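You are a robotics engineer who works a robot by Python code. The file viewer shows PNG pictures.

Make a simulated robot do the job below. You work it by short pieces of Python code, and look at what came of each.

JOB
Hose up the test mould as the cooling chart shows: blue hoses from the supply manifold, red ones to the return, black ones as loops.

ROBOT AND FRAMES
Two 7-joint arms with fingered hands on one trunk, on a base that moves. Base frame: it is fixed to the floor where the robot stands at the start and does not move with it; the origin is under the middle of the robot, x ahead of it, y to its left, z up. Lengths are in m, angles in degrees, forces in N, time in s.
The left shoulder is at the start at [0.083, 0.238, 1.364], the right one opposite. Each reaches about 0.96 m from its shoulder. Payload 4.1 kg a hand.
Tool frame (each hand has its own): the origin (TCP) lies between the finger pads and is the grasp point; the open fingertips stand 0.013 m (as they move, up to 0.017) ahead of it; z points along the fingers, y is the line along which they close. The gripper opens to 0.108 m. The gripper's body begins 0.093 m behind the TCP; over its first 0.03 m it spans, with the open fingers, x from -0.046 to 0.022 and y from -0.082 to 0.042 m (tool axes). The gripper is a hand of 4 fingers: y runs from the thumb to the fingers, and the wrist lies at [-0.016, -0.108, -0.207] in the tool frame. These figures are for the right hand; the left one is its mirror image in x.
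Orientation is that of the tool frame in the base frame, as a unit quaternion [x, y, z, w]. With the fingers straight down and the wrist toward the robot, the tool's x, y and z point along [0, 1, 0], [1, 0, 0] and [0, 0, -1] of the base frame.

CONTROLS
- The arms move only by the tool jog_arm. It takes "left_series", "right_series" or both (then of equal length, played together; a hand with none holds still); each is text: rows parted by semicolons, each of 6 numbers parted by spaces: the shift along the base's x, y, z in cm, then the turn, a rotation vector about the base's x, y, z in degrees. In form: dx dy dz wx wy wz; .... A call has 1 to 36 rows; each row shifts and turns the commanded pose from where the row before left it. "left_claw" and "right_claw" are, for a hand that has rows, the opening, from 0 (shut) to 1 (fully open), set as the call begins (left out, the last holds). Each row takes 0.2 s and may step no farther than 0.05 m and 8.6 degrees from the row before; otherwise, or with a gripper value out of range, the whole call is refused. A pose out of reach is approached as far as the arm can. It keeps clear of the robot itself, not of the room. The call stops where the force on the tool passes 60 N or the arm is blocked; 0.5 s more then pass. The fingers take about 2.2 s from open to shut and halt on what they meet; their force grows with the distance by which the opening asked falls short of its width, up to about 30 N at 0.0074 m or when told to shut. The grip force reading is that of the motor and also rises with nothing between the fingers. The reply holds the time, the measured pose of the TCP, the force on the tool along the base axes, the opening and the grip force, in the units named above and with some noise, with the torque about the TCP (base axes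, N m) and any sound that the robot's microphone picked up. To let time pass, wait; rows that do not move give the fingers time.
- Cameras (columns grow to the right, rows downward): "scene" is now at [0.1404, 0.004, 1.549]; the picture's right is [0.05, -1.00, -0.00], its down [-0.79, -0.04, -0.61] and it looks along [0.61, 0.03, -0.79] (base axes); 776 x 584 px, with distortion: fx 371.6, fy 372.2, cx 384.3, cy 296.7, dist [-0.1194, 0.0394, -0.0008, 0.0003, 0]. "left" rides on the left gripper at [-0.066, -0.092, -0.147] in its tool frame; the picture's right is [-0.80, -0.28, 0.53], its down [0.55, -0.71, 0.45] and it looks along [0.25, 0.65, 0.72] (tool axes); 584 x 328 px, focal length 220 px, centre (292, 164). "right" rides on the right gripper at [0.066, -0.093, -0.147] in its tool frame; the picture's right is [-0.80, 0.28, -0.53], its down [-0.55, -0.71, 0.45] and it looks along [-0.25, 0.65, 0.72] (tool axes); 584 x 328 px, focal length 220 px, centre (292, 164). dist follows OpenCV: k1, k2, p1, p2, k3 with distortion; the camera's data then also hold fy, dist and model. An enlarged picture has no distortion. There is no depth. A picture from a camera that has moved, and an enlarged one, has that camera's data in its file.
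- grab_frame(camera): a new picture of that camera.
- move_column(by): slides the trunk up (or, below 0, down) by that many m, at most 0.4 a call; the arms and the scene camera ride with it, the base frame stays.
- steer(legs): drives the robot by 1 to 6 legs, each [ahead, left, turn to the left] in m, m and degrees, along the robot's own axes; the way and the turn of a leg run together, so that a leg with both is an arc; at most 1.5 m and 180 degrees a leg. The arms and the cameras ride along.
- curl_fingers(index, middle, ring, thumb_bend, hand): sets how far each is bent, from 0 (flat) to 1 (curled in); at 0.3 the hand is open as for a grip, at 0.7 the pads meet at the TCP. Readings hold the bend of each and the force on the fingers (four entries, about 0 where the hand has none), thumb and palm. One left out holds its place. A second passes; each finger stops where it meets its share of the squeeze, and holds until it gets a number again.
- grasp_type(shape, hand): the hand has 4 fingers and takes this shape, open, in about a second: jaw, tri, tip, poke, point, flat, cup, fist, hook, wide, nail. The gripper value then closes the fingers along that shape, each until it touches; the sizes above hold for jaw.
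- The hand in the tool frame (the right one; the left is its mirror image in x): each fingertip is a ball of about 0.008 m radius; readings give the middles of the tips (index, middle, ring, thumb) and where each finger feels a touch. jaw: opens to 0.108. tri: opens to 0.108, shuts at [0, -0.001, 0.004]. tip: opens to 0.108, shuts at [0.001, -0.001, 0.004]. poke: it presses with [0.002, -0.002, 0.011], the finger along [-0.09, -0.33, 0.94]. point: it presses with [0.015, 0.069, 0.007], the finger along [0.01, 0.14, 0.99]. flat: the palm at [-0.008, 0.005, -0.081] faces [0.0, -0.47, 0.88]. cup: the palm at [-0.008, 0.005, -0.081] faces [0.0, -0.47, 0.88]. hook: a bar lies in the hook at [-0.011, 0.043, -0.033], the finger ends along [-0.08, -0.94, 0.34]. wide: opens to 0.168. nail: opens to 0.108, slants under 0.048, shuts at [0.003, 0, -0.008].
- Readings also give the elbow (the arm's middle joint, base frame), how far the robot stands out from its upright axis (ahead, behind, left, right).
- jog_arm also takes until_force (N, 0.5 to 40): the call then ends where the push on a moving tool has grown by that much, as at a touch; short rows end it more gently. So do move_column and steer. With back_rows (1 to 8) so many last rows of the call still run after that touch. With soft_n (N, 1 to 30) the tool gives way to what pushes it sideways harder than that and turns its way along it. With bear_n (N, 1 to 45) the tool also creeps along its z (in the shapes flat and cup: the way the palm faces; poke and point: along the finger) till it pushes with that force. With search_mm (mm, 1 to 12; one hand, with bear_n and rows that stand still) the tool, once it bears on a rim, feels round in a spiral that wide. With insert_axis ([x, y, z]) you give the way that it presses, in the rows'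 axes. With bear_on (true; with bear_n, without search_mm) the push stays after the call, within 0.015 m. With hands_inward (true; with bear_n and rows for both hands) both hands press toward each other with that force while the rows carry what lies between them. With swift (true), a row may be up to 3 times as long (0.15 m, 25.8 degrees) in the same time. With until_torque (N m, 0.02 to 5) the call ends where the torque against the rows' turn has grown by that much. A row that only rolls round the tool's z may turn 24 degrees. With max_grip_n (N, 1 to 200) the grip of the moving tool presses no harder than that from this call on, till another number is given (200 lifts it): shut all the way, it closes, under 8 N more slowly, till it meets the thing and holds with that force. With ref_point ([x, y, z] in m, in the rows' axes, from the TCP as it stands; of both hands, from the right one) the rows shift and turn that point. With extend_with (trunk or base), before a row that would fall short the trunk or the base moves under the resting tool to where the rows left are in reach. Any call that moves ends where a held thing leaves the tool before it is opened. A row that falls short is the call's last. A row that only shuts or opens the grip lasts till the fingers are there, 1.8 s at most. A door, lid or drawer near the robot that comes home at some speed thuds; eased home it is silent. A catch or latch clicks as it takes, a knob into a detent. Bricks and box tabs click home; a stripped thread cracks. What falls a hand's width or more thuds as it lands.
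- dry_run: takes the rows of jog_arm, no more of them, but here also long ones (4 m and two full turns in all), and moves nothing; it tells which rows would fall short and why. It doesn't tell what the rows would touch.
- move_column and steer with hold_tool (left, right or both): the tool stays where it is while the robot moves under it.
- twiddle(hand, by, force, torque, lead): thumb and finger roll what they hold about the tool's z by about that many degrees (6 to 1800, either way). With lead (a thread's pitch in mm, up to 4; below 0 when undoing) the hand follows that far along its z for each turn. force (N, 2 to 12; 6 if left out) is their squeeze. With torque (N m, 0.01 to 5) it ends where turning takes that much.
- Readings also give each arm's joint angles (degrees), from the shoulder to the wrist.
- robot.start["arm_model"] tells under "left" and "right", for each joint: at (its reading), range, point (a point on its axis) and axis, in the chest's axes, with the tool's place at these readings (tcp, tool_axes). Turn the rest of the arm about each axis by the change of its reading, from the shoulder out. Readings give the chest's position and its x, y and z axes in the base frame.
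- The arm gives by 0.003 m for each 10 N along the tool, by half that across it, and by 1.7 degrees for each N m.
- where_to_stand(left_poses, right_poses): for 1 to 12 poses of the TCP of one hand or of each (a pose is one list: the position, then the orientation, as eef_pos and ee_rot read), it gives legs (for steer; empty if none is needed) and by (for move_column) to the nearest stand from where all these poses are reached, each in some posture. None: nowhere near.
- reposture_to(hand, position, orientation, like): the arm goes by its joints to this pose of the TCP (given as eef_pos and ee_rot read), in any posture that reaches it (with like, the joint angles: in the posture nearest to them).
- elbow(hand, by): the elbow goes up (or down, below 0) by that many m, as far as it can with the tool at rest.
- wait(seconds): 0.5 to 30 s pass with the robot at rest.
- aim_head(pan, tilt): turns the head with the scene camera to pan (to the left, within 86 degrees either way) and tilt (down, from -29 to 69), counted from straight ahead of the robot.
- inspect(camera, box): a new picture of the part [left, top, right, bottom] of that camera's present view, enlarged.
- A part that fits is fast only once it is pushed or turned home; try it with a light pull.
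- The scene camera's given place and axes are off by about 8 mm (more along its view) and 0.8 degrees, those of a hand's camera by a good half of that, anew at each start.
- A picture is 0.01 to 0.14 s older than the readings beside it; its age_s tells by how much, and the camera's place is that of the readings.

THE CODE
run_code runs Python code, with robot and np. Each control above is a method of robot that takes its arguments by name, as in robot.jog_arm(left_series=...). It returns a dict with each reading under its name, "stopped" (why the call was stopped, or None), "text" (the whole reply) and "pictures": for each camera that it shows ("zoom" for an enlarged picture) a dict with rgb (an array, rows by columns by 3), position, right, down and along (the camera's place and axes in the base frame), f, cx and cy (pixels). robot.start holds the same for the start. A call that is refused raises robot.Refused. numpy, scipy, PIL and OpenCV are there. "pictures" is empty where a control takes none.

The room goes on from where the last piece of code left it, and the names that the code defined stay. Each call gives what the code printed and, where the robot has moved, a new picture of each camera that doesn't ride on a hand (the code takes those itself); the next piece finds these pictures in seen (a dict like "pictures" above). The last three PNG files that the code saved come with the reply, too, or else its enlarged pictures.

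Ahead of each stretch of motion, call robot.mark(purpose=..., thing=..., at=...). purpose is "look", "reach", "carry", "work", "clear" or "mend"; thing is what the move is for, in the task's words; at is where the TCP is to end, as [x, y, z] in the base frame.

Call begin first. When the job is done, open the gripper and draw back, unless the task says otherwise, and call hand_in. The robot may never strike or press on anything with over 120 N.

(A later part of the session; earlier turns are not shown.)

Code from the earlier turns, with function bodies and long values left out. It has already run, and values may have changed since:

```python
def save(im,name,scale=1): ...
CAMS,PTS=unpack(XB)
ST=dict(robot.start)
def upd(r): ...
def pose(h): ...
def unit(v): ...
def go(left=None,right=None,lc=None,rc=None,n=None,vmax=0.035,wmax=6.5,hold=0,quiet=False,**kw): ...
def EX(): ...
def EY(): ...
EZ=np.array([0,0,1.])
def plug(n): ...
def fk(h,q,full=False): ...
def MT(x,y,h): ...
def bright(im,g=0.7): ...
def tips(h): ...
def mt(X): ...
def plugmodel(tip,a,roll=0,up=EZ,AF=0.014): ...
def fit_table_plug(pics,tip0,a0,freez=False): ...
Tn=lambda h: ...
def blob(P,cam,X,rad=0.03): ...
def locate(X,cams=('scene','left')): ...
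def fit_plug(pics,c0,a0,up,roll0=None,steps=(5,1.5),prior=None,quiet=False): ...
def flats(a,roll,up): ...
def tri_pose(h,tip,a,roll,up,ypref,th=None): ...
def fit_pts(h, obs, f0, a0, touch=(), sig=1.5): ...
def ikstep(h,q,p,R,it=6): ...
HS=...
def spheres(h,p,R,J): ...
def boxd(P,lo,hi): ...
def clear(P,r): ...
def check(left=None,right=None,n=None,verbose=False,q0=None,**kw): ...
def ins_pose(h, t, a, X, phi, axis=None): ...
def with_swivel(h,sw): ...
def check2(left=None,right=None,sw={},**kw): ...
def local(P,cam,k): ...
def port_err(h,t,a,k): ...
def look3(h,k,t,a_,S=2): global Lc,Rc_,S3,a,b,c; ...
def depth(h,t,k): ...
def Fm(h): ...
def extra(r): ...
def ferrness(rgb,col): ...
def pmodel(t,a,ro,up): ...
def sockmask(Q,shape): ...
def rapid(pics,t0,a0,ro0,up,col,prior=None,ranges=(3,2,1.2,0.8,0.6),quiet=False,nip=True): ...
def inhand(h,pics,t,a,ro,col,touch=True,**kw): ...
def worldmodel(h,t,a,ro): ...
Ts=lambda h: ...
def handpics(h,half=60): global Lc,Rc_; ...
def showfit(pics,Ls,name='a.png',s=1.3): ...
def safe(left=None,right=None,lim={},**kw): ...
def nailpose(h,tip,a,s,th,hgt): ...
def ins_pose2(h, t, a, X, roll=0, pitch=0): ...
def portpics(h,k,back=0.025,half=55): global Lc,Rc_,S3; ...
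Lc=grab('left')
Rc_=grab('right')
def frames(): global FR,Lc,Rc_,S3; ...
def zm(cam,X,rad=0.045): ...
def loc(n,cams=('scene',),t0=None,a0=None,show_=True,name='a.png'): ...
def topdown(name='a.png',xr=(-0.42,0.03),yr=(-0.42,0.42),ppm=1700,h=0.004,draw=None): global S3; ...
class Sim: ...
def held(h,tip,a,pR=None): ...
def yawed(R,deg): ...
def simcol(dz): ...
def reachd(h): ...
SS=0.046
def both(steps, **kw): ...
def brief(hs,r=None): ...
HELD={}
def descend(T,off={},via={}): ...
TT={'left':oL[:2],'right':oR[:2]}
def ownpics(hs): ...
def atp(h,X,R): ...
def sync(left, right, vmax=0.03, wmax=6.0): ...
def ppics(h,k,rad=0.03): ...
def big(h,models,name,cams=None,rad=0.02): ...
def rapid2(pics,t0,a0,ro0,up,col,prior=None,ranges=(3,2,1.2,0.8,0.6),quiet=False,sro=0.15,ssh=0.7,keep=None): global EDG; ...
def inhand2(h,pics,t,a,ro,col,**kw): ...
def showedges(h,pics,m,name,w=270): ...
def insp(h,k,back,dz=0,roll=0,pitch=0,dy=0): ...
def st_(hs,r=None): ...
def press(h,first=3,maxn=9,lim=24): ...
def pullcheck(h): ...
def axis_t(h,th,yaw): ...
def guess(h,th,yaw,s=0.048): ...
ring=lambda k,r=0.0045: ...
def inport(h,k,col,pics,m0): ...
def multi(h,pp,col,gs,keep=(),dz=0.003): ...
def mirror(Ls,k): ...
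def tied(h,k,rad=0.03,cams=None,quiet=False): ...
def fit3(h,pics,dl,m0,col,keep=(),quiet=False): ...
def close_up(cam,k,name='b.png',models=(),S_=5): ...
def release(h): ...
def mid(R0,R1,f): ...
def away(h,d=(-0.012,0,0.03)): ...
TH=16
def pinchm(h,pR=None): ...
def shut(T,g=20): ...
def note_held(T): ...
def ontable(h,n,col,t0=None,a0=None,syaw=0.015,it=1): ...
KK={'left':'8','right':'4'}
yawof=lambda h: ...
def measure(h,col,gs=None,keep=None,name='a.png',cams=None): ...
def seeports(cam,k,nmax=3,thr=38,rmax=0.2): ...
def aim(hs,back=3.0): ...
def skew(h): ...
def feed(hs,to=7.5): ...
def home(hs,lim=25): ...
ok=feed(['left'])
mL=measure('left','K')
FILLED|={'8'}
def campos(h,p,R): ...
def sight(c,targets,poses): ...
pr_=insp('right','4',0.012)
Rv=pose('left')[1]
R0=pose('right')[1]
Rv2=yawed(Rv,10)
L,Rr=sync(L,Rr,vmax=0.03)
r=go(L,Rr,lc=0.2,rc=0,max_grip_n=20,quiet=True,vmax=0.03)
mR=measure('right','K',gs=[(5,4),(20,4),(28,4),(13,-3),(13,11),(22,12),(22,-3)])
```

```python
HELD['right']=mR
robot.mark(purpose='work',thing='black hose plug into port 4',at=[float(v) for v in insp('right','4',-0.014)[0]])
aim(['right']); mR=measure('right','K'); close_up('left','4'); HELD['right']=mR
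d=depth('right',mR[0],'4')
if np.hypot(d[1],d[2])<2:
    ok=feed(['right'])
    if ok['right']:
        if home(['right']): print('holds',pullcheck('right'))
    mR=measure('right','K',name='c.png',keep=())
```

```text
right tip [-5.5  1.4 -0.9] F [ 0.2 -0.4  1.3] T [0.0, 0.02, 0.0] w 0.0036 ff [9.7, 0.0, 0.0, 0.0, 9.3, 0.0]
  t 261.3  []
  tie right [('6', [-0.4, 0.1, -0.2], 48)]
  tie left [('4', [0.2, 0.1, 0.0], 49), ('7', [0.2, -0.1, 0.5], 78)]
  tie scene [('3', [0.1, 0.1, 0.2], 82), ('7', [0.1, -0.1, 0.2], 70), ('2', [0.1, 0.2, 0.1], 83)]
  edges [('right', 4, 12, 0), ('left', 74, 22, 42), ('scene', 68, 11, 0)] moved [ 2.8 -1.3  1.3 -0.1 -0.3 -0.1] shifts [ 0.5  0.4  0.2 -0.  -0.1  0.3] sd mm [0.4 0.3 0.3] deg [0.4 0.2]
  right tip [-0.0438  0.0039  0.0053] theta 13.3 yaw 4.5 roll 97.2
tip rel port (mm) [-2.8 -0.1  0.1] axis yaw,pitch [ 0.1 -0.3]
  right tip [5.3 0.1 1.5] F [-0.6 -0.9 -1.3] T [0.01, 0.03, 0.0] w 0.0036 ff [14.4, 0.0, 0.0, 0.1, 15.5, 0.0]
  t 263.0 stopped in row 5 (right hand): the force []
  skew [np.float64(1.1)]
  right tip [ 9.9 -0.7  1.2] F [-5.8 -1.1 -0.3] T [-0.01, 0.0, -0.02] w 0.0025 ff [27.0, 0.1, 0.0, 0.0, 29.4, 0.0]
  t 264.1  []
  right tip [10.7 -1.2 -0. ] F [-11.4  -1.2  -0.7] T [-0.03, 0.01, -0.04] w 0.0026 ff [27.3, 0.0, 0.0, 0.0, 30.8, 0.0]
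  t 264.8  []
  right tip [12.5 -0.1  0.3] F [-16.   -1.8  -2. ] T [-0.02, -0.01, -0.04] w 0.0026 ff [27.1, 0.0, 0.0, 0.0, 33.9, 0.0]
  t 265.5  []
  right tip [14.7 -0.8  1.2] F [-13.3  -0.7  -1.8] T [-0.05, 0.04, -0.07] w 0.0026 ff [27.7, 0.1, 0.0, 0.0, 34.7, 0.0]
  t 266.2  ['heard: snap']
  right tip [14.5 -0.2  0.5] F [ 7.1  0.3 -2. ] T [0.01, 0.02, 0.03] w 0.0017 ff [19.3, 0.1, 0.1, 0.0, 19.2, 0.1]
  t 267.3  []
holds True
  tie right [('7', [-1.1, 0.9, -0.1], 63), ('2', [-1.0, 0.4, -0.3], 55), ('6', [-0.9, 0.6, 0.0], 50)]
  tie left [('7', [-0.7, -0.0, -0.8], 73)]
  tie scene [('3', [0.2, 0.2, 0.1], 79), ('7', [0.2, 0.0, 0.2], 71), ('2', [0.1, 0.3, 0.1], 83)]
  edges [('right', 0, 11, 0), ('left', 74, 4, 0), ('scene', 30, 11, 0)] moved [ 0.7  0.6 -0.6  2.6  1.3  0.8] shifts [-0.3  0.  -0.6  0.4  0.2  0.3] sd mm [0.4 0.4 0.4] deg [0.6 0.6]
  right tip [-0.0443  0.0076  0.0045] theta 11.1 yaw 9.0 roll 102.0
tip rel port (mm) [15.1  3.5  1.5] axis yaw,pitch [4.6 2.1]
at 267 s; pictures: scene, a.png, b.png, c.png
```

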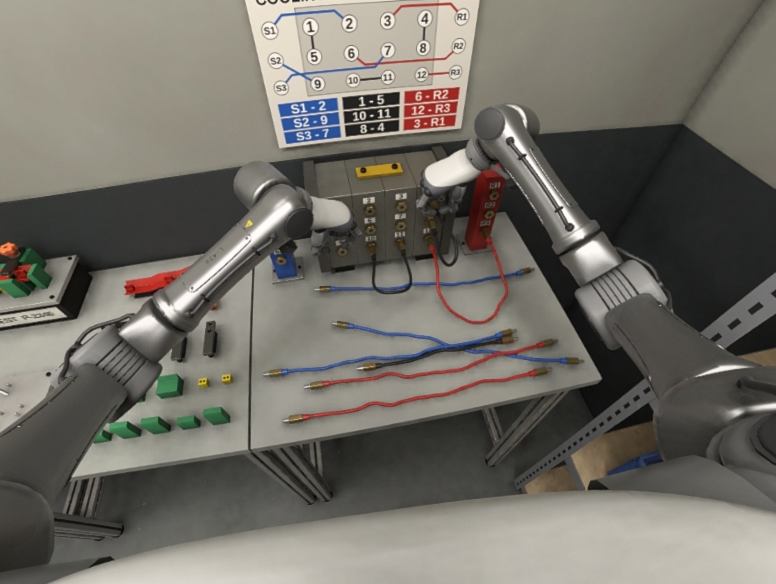

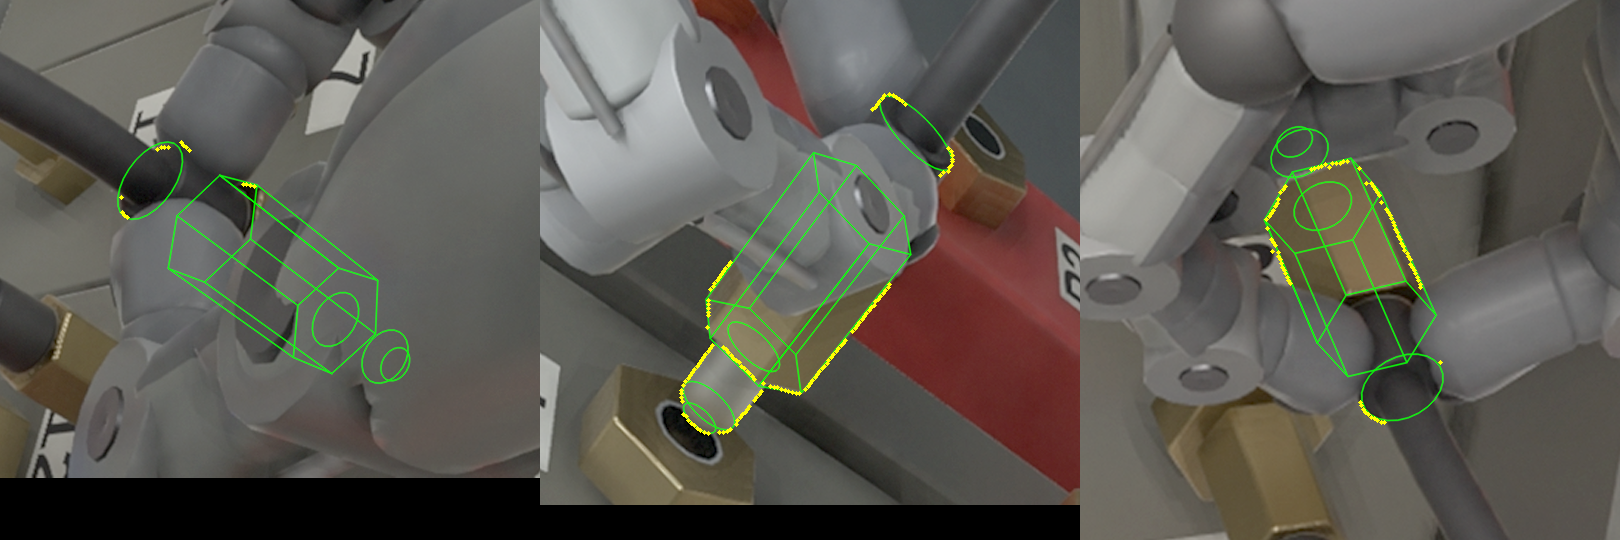

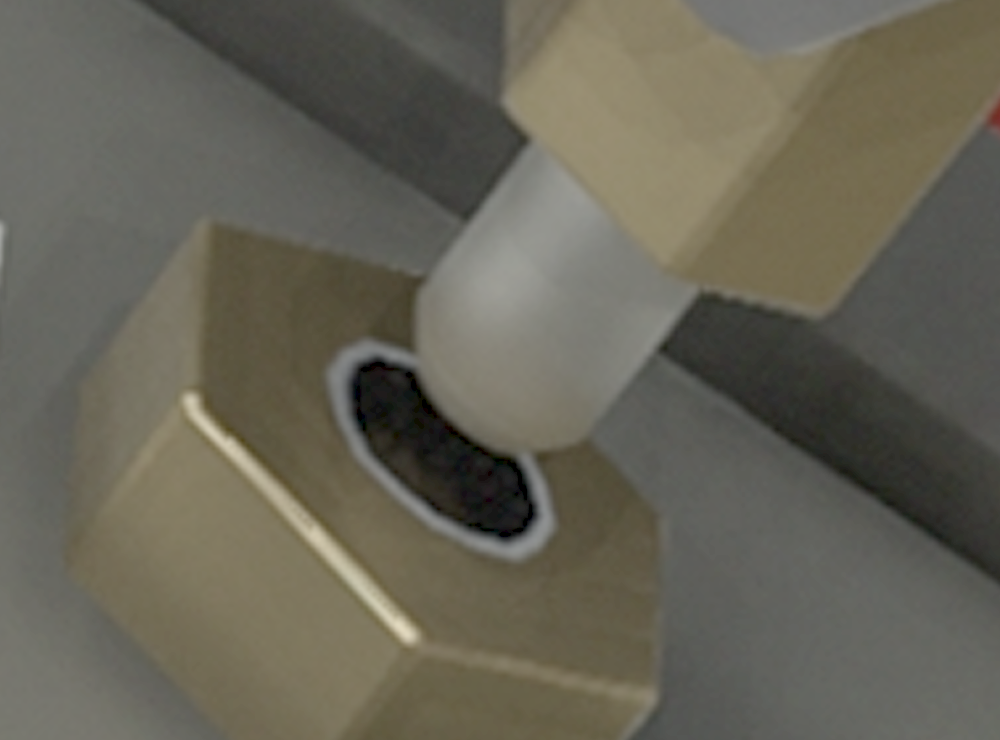

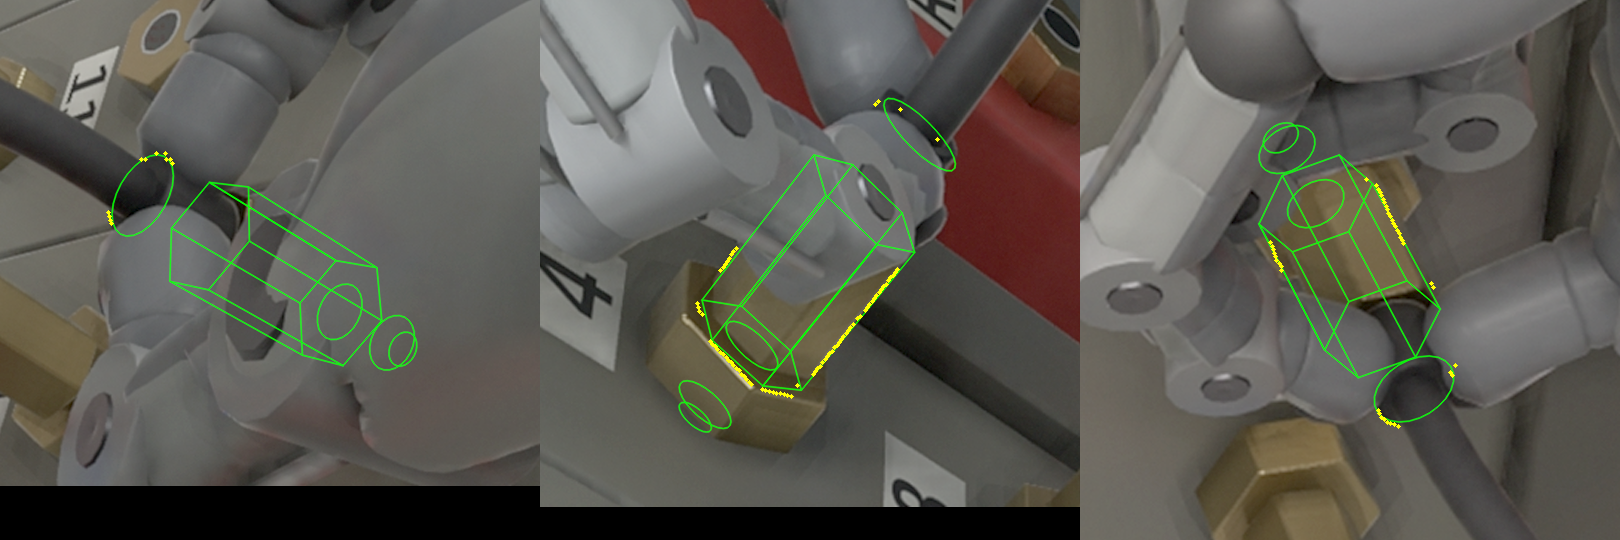

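```python
release('right'); FILLED|={'4'}
frames(); loc('B1L',('scene','left'),show_=False); loc('B1R',show_=False)
tL,aL=plug('B1L'); tR,aR=plug('B1R'); nL=np.cross(aL,EZ); print(nL@EX())
hl=nailpose('left',tL-nL*0.003,aL,SS,TH,0.024); hr=nailpose('right',tR,aR,SS,TH,0.026)
gl=nailpose('left',tL-nL*0.003,aL,SS,TH,0.009); gr=nailpose('right',tR,aR,SS,TH,0.009)
HELD['left']=guess('left',13,0); HELD['right']=guess('right',13,0); KK={'left':'S3','right':'7'}
def toB1():
    L=[atp('left',MT(-0.072,0.13,0.135),mid(pose('left')[1],hl[1],0.2)),atp('left',MT(-0.078,0.142,0.085),mid(pose('left')[1],hl[1],0.65)),(hl[0]-nL*0.02+EZ*0.018,hl[1]),(hl[0]-nL*0.008+EZ*0.003,hl[1],0.008)]
    Rr=[away('right',(-0.012,-0.005,0.03)),atp('right',MT(-0.09,-0.28,0.18),mid(pose('right')[1],hr[1],0.55)),atp('right',MT(-0.09,-0.335,0.085),hr[1]),(*hr,0.02)]
    return sync(L,Rr)
def carryB1():
    Rl=pose('left')[1]; Rr_=pose('right')[1]
    L=[(pose('left')[0]+EZ*0.006-EX()*0.002,Rl,0.005),atp('left',MT(-0.075,0.143,0.035),Rl),atp('left',MT(-0.15,0.147,0.048),Rl),atp('left',MT(-0.245,0.15,0.085),Rl),atp('left',MT(-0.24,0.20,0.135),yawed(Rl,-18)),atp('left',MT(-0.16,0.265,0.125),yawed(Rl,-55)),insp('left','S3',0.04,0.012),(*insp('left','S3',0.014,0.001),0.018),(*insp('left','S3',0.010),0.005)]
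    Rr=[(pose('right')[0]+EZ*0.006,Rr_,0.005),atp('right',MT(-0.105,-0.324,0.035),Rr_),atp('right',MT(-0.165,-0.32,0.048),Rr_),atp('right',MT(-0.245,-0.315,0.085),Rr_),atp('right',MT(-0.24,-0.22,0.15),yawed(Rr_,12)),atp('right',MT(-0.18,-0.05,0.175),yawed(Rr_,50)),insp('right','7',0.045,0.015,roll=RO,dy=0.008),(*insp('right','7',0.014,0.001,roll=RO),0.018),(*insp('right','7',0.010,roll=RO),0.005)]
    return sync(L,Rr)
RO=10; p_,R_=insp('right','7',0,roll=RO); print('wrist',mt(p_+R_.apply([-0.016,-0.108,-0.207])))
with Sim() as s:
    s.go(*toB1()); s.go([hl,gl],[hr,gr])
    P_,r_=spheres('left',*pose('left'),fk('left',ST['left_joint angles'],True)[2]); print([(i,(mt(P_[i])*1000+[r_[i]*1000,0,0]).round().tolist()) for i in (2,4,5,7,8,10)])
    s.go(*carryB1()); print(reachd('left'),reachd('right'))
```

```text
right tip [14.7 -1.5  2.1] F [ 0.6 -0.1  0.1] T [-0.03, 0.04, -0.02] w 0.0219 ff [0.0, 0.0, 0.0, 0.0, 0.1, 0.1]
  t 268.4  []
plug centre [-0.0453  0.1601  0.007 ] yaw 81.2 score 803
plug centre [-0.0841 -0.3436  0.007 ] yaw -83.3 score 397
0.9881843383434787
wrist [-0.0772 -0.1053  0.3512]
22 rows; near: {'l table': (8, 21, 11), 'l mould': (10, 21, 2), 'r table': (7, 21, 11), 'r mould': (5, 0, 8), 'r manif': (37, 8, 8), 'r shelf': (28, 9, 22)} ik err {'left': np.float64(0.1), 'right': np.float64(0.1)} joint margin {'left': (26, np.int64(2)), 'right': (25, np.int64(6))} TCP gap max 0.489
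   left end q [ 33.   3. -43.  73. -13. -75.  43.] elbow [0.296 0.409 1.051]
   right end q [ 18.  24.  -6.  85.  10. -60.  -2.] elbow [ 0.217 -0.19   1.036]
2 rows; near: {'l table': (-9, 1, 11), 'l mould': (2, 0, 2), 'r table': (-9, 1, 11), 'r manif': (44, 0, 4)} ik err {'left': np.float64(0.0), 'right': np.float64(0.0)} joint margin {'left': (26, np.int64(2)), 'right': (46, np.int64(2))} TCP gap max 0.475
   left end q [ 34.   3. -44.  69. -13. -72.  45.] elbow [0.3   0.405 1.053]
   right end q [ 18.  23.  -6.  82.  10. -58.  -2.] elbow [ 0.215 -0.186  1.034]
[(2, [-1.0, 125.0, 37.0]), (4, [-8.0, 108.0, 81.0]), (5, [-4.0, 140.0, 43.0]), (7, [-6.0, 128.0, 92.0]), (8, [-8.0, 158.0, 53.0]), (10, [-10.0, 156.0, 94.0])]
32 rows; near: {'l table': (-9, 0, 11), 'l mould': (2, 0, 2), 'l manif': (25, 31, 10), 'r table': (-9, 0, 11), 'r mould': (26, 31, 10), 'r manif': (44, 0, 4)} ik err {'left': np.float64(0.1), 'right': np.float64(0.1)} joint margin {'left': (15, np.int64(4)), 'right': (11, np.int64(4))} TCP gap max 0.475
   left end q [ 41.  36. -41.  88.  73. -63. -53.] elbow [0.339 0.605 1.146]
   right end q [ 44.  27. -30.  88.  61. -84. -55.] elbow [ 0.362 -0.166  1.138]
(0.634, 63) (0.627, 48)
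at 268 s; pictures: scene, 980_zoom.png, 981_zoom.png, 982_zoom.png
```

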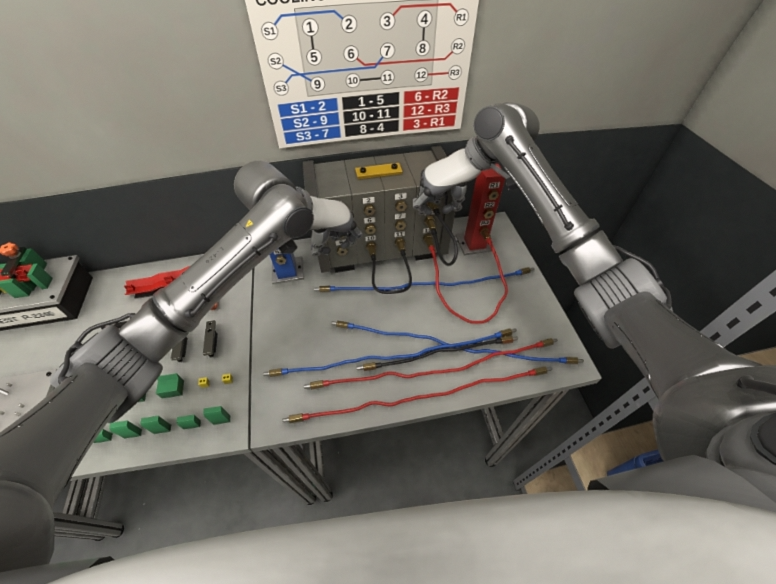

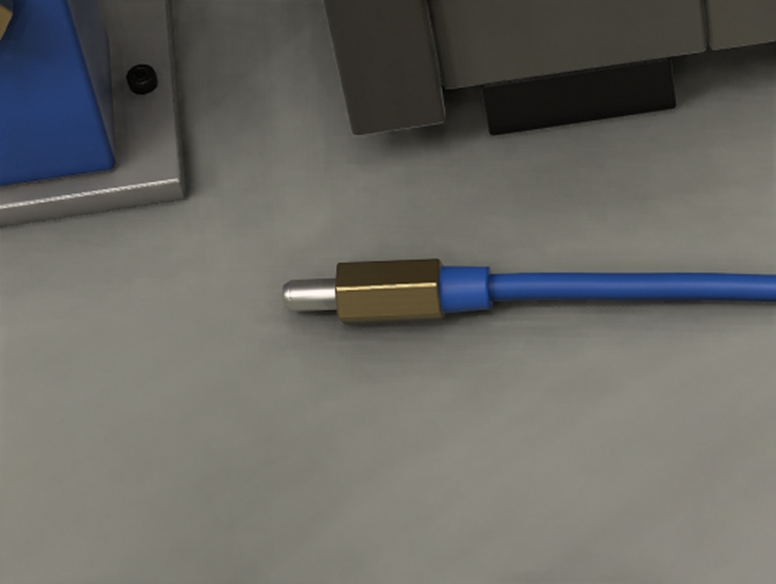

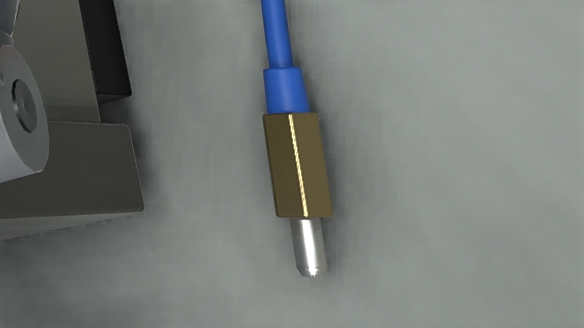

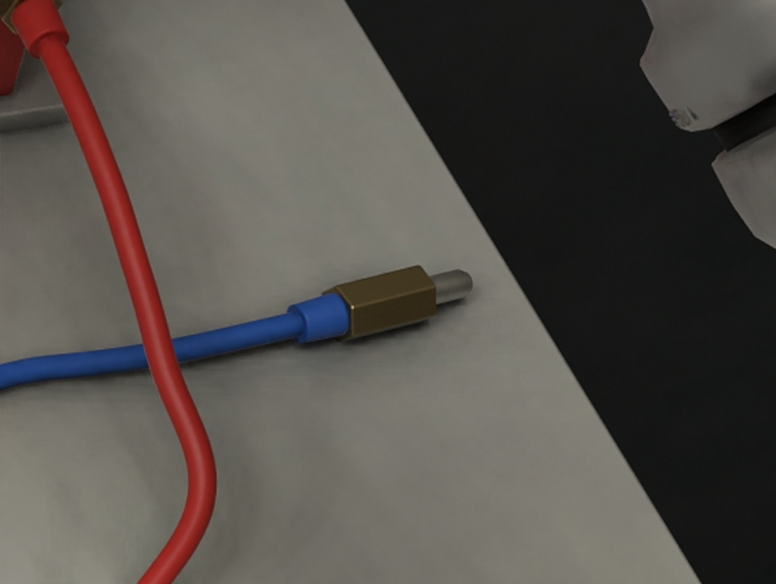

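```python
robot.mark(purpose='reach',thing='blue hose, both plugs',at=[float(v) for v in gr[0]])
L,Rr=toB1(); safe(L,Rr)
r=go(L,Rr,lc=0.2,rc=0.2,quiet=True); brief(TT,r); print(r['right_elbow'],r['left_elbow'])
frames(); oL=ontable('left','B1L','B'); oR=ontable('right','B1R','B'); showfit(oL[3]+oR[3],plugmodel(*oL[:3])+plugmodel(*oR[:3]),'a.png',1.4)
```

```text
22 rows; near: {'l table': (8, 21, 11), 'l mould': (10, 21, 2), 'r table': (7, 21, 11), 'r mould': (5, 0, 8), 'r manif': (37, 8, 8), 'r shelf': (28, 9, 22)} ik err {'left': np.float64(0.1), 'right': np.float64(0.1)} joint margin {'left': (26, np.int64(2)), 'right': (25, np.int64(6))} TCP gap max 0.489
   left end q [ 33.   3. -43.  73. -13. -75.  43.] elbow [0.296 0.409 1.051]
   right end q [ 18.  24.  -6.  85.  10. -60.  -2.] elbow [ 0.217 -0.19   1.036]
  left pinch [-59.4 142.6  28.1] h i/t 28.4 27.8 F [-0.5 -1.3 -0.2] w 0.0221 ff [0.0, 0.0, 0.1, 0.1, 0.0, 0.0]
  right pinch [ -88.2 -323.    26.1] h i/t 25.3 26.9 F [ 0.2 -0.4  0.6] w 0.0223 ff [0.0, 0.0, 0.1, 0.0, 0.0, 0.2]
  t 273.2 None []
[0.2141, -0.1872, 1.0365] [0.3169, 0.4411, 1.0671]
  edges [('left', 59, 21, 0)] moved [ 2.6  0.4 -0.   0.   0.4  0.8] shifts [-0. -0.] sd mm [0.2 0.3 0.2] deg [0.2 0.4]
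B1L pinch pt [-45.6 141.6   7. ] yaw 80.6 roll 5  before [-48.2 141.3   7. ]
  edges [('right', 34, 22, 0)] moved [ 1.  -1.   0.  -0.  -0.   0.3] shifts [ 0. -0.] sd mm [0.2 0.2 0.2] deg [0.2 0.5]
B1R pinch pt [ -85.3 -325.7    7. ] yaw -83.3 roll 2  before [ -86.3 -324.7    7. ]
at 273 s; pictures: scene, a.png
```

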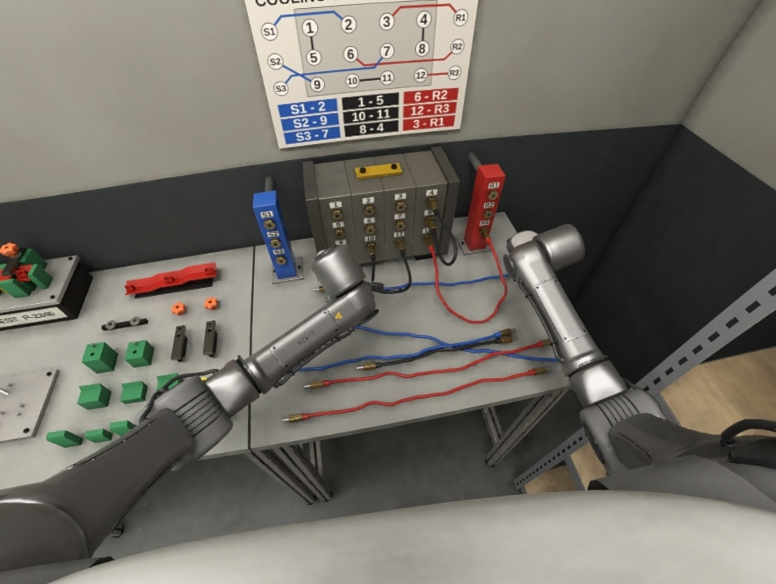

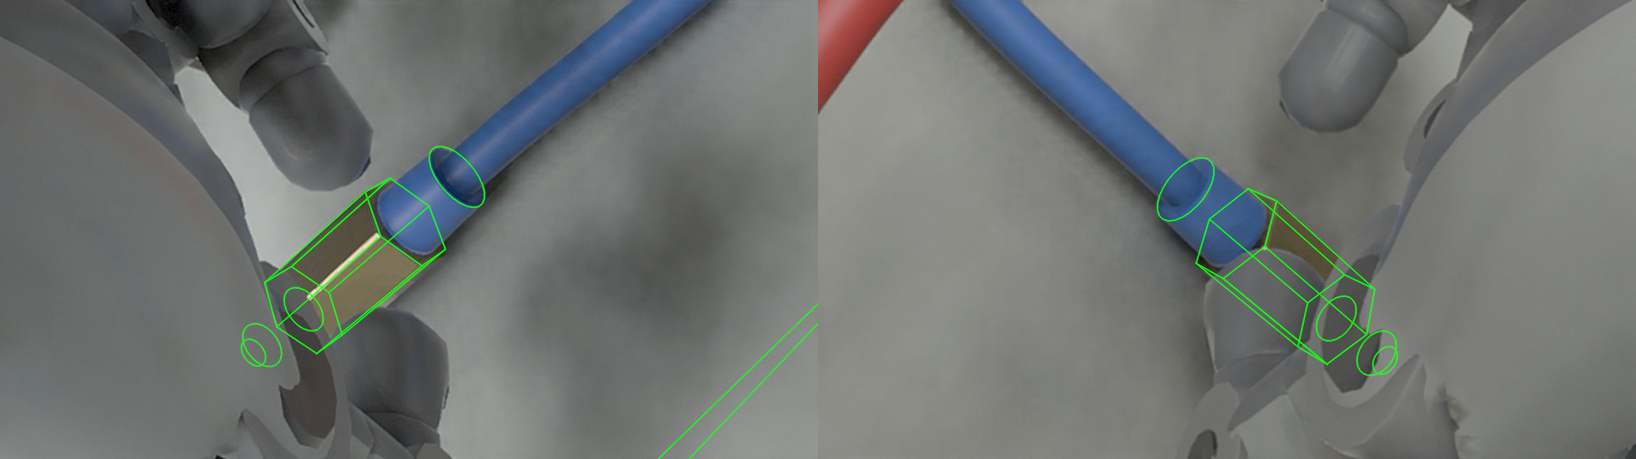

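```python
TT={'left':oL[:2],'right':oR[:2]}
pl_=nailpose('left',oL[0]-nL*0.0025,oL[1],SS,TH,0.022); pr2=nailpose('right',*oR[:2],SS,TH,0.021)
descend(TT,off={'left':-nL*0.0025},via={'left':[(*pl_,0.006)],'right':[(*pr2,0.003)]}); print(ST.get('left_touch'),ST.get('right_touch'))
if max(mt(t)[2] for h in TT for t in tips(h))>0.013: raise RuntimeError('nails stand high')
shut(TT); note_held(TT)
showfit(ownpics(['left','right']),worldmodel('left',*HELD['left'])+worldmodel('right',*HELD['right']),'b.png',1.4)
```

```text
left pinch [-47.  143.6  10.3] h i/t 10.6 10.0 F [ 0.3 -0.1  0.5] w 0.0221 ff [0.1, 0.0, 0.0, 0.0, 0.5, 0.0]
  right pinch [ -85.2 -327.8   10.7] h i/t 10.1 11.3 F [-0.3  0.1  0.2] w 0.0224 ff [0.0, 0.0, 0.0, 0.1, 0.1, 0.1]
  t 275.2 stopped in row 7 (left hand): the force on the tool changed by as much as was asked; the commanded pose now lies on the row's line, as far along as the tool got ["stopped in row 7 (left hand): the force on the tool changed by as much as was asked; the commanded pose now lies on the row's line, as far along as the tool got"]
  left pinch [-47.4 143.1   9.7] h i/t 10.0 9.4 F [-0.9  1.1  4.1] w 0.0221 ff [0.1, 0.0, 0.0, 0.0, 4.5, 0.0]
  right pinch [ -86.3 -327.2    8.5] h i/t 7.9 9.1 F [-1.5 -0.4  2.2] w 0.0225 ff [0.0, 0.0, 0.0, 0.0, 3.3, 0.0]
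  t 276.1 None []
[None, None, None, [-0.0063, -0.0151, -0.0003]] [None, None, None, [0.0066, -0.0147, -0.0001]]
  left pinch [-48.4 142.8   9.1] h i/t 9.0 9.2 F [-0.4 -0.9  2.5] w 0.01 ff [4.5, 0.1, 0.0, 0.1, 3.7, 0.0]
  right pinch [ -86.  -326.3   10.6] h i/t 10.1 11.0 F [0.  0.  3.2] w 0.0106 ff [4.2, 0.0, 0.0, 0.0, 4.3, 0.1]
  t 277.4 None []
  left pinch [-48.1 142.3   9.2] h i/t 9.2 9.1 F [-0.6 -1.   3.6] w 0.0085 ff [10.5, 0.1, 0.0, 0.0, 13.5, 0.1]
  right pinch [ -86.1 -326.2   10.4] h i/t 10.3 10.5 F [-0.3  1.6  4. ] w 0.0091 ff [10.3, 0.1, 0.0, 0.0, 10.4, 0.0]
  t 278.3 None []
left s 0.0458 held [0.0436 0.0008 0.0068] [0.961 0.031 0.275] touch [[0.0012, 0.0075, -0.004], None, None, [0.0001, -0.0069, -0.0029]]
right s 0.0456 held [-0.0434 -0.0005  0.0076] [-0.961  0.02   0.274] touch [[0.0012, 0.0072, -0.0035], None, None, [-0.0003, -0.007, -0.0019]]
at 278 s; pictures: scene, b.png
```

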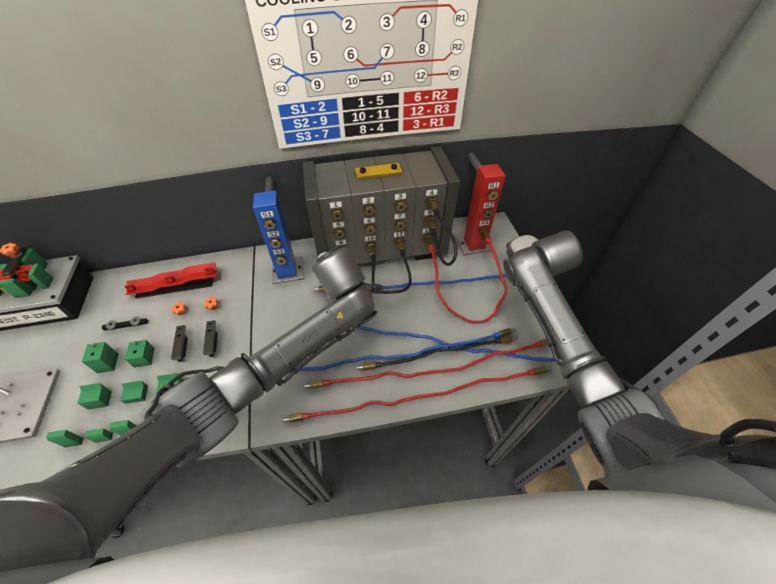

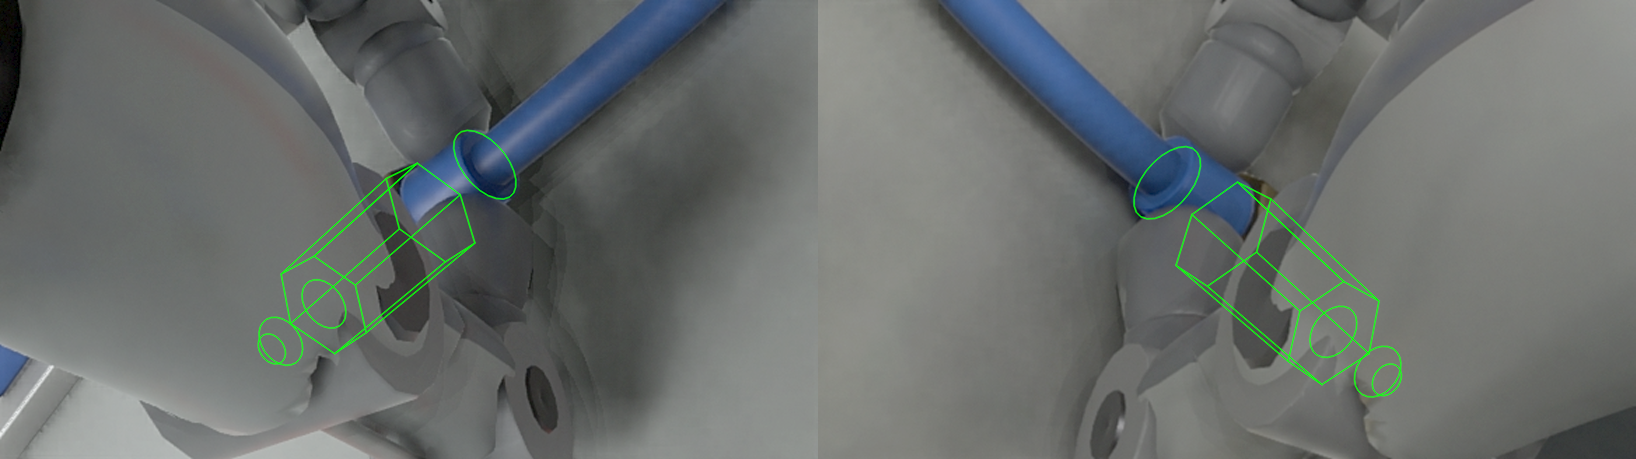

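```python
SS=0.047
robot.mark(purpose='carry',thing='blue hose to S3 and port 7',at=[float(v) for v in insp('right','7',0.01)[0]])
Rl=pose('left')[1]; Rr_=pose('right')[1]
L,Rr=sync([(pose('left')[0]+EZ*0.006-EX()*0.002,Rl,0.005),atp('left',MT(-0.075,0.144,0.035),Rl)],[(pose('right')[0]+EZ*0.006,Rr_,0.005),atp('right',MT(-0.105,-0.323,0.035),Rr_)],vmax=0.015)
r=go(L,Rr,lc=0,rc=0,quiet=True,vmax=0.015); brief(TT,r); print(ST.get('left_touch'),ST.get('right_touch'),skew('left'),skew('right'))
HELD['left']=guess('left',13,0); HELD['right']=guess('right',13,0)
showfit(ownpics(['left','right']),worldmodel('left',*HELD['left'])+worldmodel('right',*HELD['right']),'b.png',1.4)
```

```text
left pinch [-76.8 144.5  33.8] h i/t 33.9 33.7 F [ 0.4 -0.8 -0.5] w 0.0065 ff [9.2, 0.0, 0.0, 0.0, 8.3, 0.0]
  right pinch [-105.2 -323.3   31.9] h i/t 31.8 32.0 F [ 0.3  1.5 -1.1] w 0.0066 ff [8.3, 0.0, 0.1, 0.1, 7.2, 0.0]
  t 280.0 None []
[[-0.0003, 0.0056, -0.0067], None, None, [-0.0003, -0.0063, -0.005]] [[0.0012, 0.0048, -0.0056], None, None, [0.0004, -0.0062, -0.0063]] 1.9 0.2000000000000001
at 280 s; pictures: scene, b.png
```

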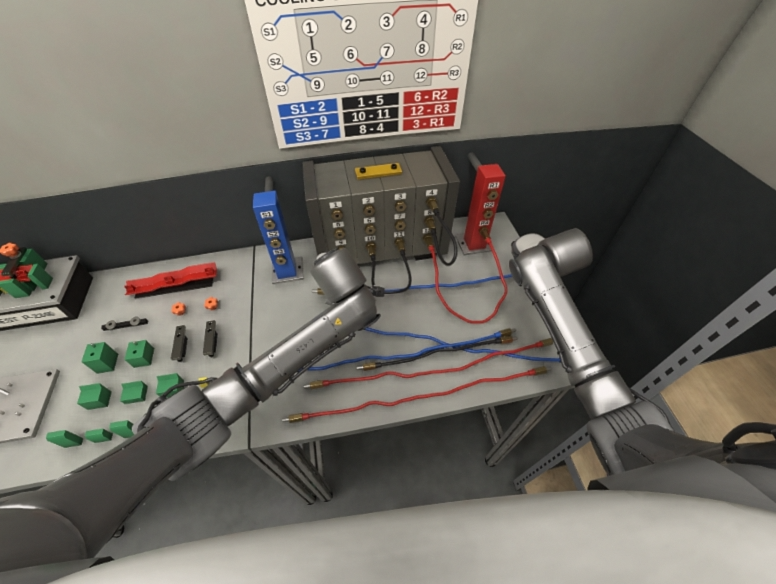

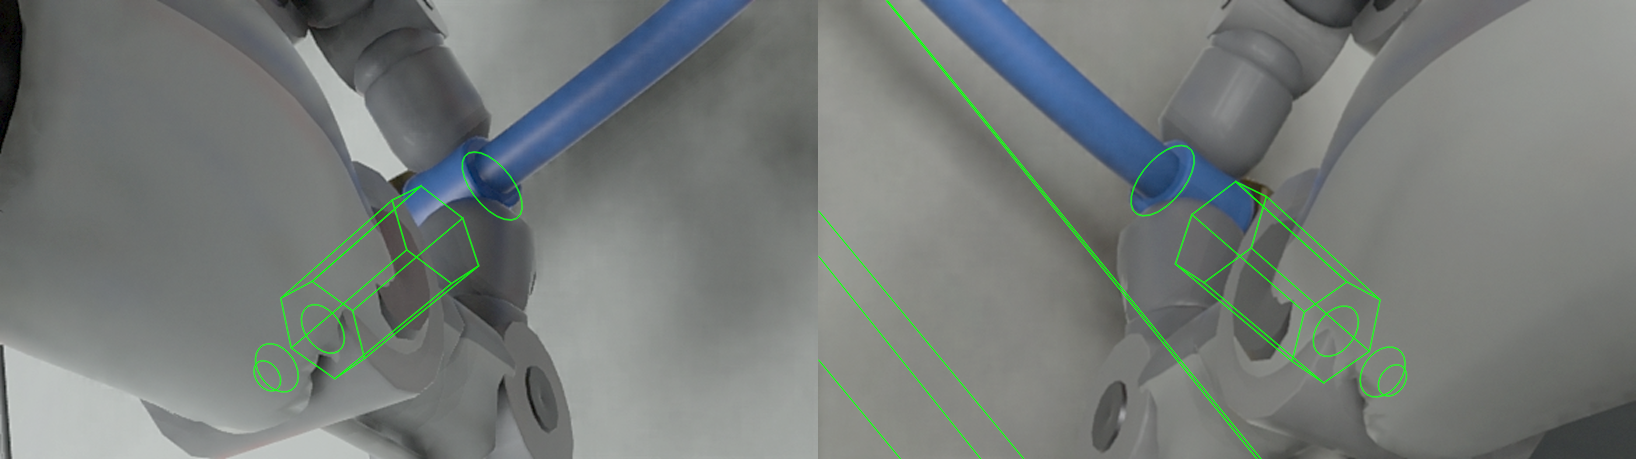

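```python
def typical(h,th=11.5,yaw=2):
    a=axis_t(h,th,yaw); return [np.array([-0.002 if h=='left' else 0.002,0,-0.0045])+a*0.0465,a,np.pi/2]
HELD['left']=typical('left'); HELD['right']=typical('right')
Rl=pose('left')[1]; Rr_=pose('right')[1]
L=[atp('left',MT(-0.15,0.147,0.05),Rl),atp('left',MT(-0.245,0.15,0.088),Rl),atp('left',MT(-0.24,0.20,0.14),yawed(Rl,-18)),atp('left',MT(-0.16,0.265,0.13),yawed(Rl,-52)),insp('left','S3',0.04,0.012),(*insp('left','S3',0.014,0.001),0.018),(*insp('left','S3',0.010),0.005)]
Rr=[atp('right',MT(-0.165,-0.32,0.05),Rr_),atp('right',MT(-0.245,-0.316,0.088),Rr_),atp('right',MT(-0.24,-0.22,0.15),yawed(Rr_,12)),atp('right',MT(-0.185,-0.05,0.175),yawed(Rr_,50)),insp('right','7',0.045,0.015,roll=RO,dy=0.008),(*insp('right','7',0.014,0.001,roll=RO),0.018),(*insp('right','7',0.010,roll=RO),0.005)]
L,Rr=sync(L,Rr,vmax=0.03); safe(L,Rr)
r=go(L,Rr,lc=0,rc=0,quiet=True,vmax=0.03); brief(TT,r); print(r['right_elbow'],r['left_elbow'],skew('left'),skew('right'))
GS=[(6,0),(17,0),(11,-6),(11,7)]
mL=measure('left','B',gs=GS,name='a.png'); mR=measure('right','B',gs=GS,name='b.png'); save(np.vstack([bright(Lc['rgb']),bright(Rc_['rgb'])]),'c.png',1.7)
```

```text
29 rows; near: {'l table': (17, 0, 11), 'l mould': (40, 0, 2), 'l manif': (19, 28, 10), 'r table': (15, 0, 11), 'r mould': (20, 28, 10)} ik err {'left': np.float64(0.1), 'right': np.float64(0.1)} joint margin {'left': (13, np.int64(6)), 'right': (11, np.int64(4))} TCP gap max 0.477
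   left end q [ 47.  41. -52.  87.  79. -55. -48.] elbow [0.357 0.621 1.184]
   right end q [ 45.  26. -30.  86.  61. -85. -53.] elbow [ 0.366 -0.162  1.141]
  left pinch [-57.1 251.5  83.4] h i/t 82.6 84.3 F [-0.  -0.5 -0.6] w 0.0037 ff [17.4, 0.0, 0.0, 0.1, 17.3, 0.0]
  right pinch [-57.9 -34.9 141.2] h i/t 138.8 143.7 F [-0.6  0.3 -0.9] w 0.0044 ff [16.8, 0.0, 0.0, 0.0, 17.0, 0.0]
  t 287.1 None []
[0.3594, -0.166, 1.1387] [0.3538, 0.6229, 1.1858] 3.1999999999999997 0.4000000000000002
  tie left [('1', [-0.0, -0.1, 0.7], 111)]
  tie right [('S2', [0.6, -0.4, -0.4], 40), ('S1', [0.5, -0.4, -0.7], 46)]
  tie scene [('S1', [0.0, 0.2, 0.1], 90), ('9', [0.0, 0.2, 0.0], 74), ('5', [0.1, 0.1, 0.1], 73)]
  edges [('left', 7, 17, 0), ('right', 70, 0, 53), ('scene', 42, 10, 0)] moved [-0.  0. -0.  0. -0. -0.] shifts [-0.  -0.  -0.5  0.1 -0.2 -0.4] sd mm [0.4 0.3 0.4] deg [0.4 0.4]
  left tip [0.0412 0.0058 0.0036] theta 9.5 yaw 8.3 roll 85.4
tip rel port (mm) [-11.4  -4.3   1.1] axis yaw,pitch [-6.6  2.1]
  tie right [('3', [-0.7, 0.6, -0.9], 91)]
  tie left [('7', [0.5, 0.2, 0.2], 62), ('3', [0.3, 0.1, 0.2], 69), ('6', [0.4, 0.1, 0.4], 92)]
  tie scene [('6', [0.2, 0.0, 0.2], 73), ('2', [0.2, 0.2, 0.2], 86), ('5', [0.1, 0.1, 0.1], 73)]
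  edges [('right', 4, 13, 0), ('left', 78, 5, 52), ('scene', 43, 13, 0)] moved [-0.   0.  -0.  -0.   0.   0.1] shifts [-0.3  0.1  0.1  0.1 -0.1 -0.3] sd mm [0.4 0.3 0.4] deg [0.3 0.3]
  right tip [-0.0426  0.0033  0.0036] theta 9.6 yaw 4.8 roll 96.7
tip rel port (mm) [-11.3   2.3   3.1] axis yaw,pitch [3.  1.2]
at 287 s; pictures: scene, a.png, b.png, c.png
```

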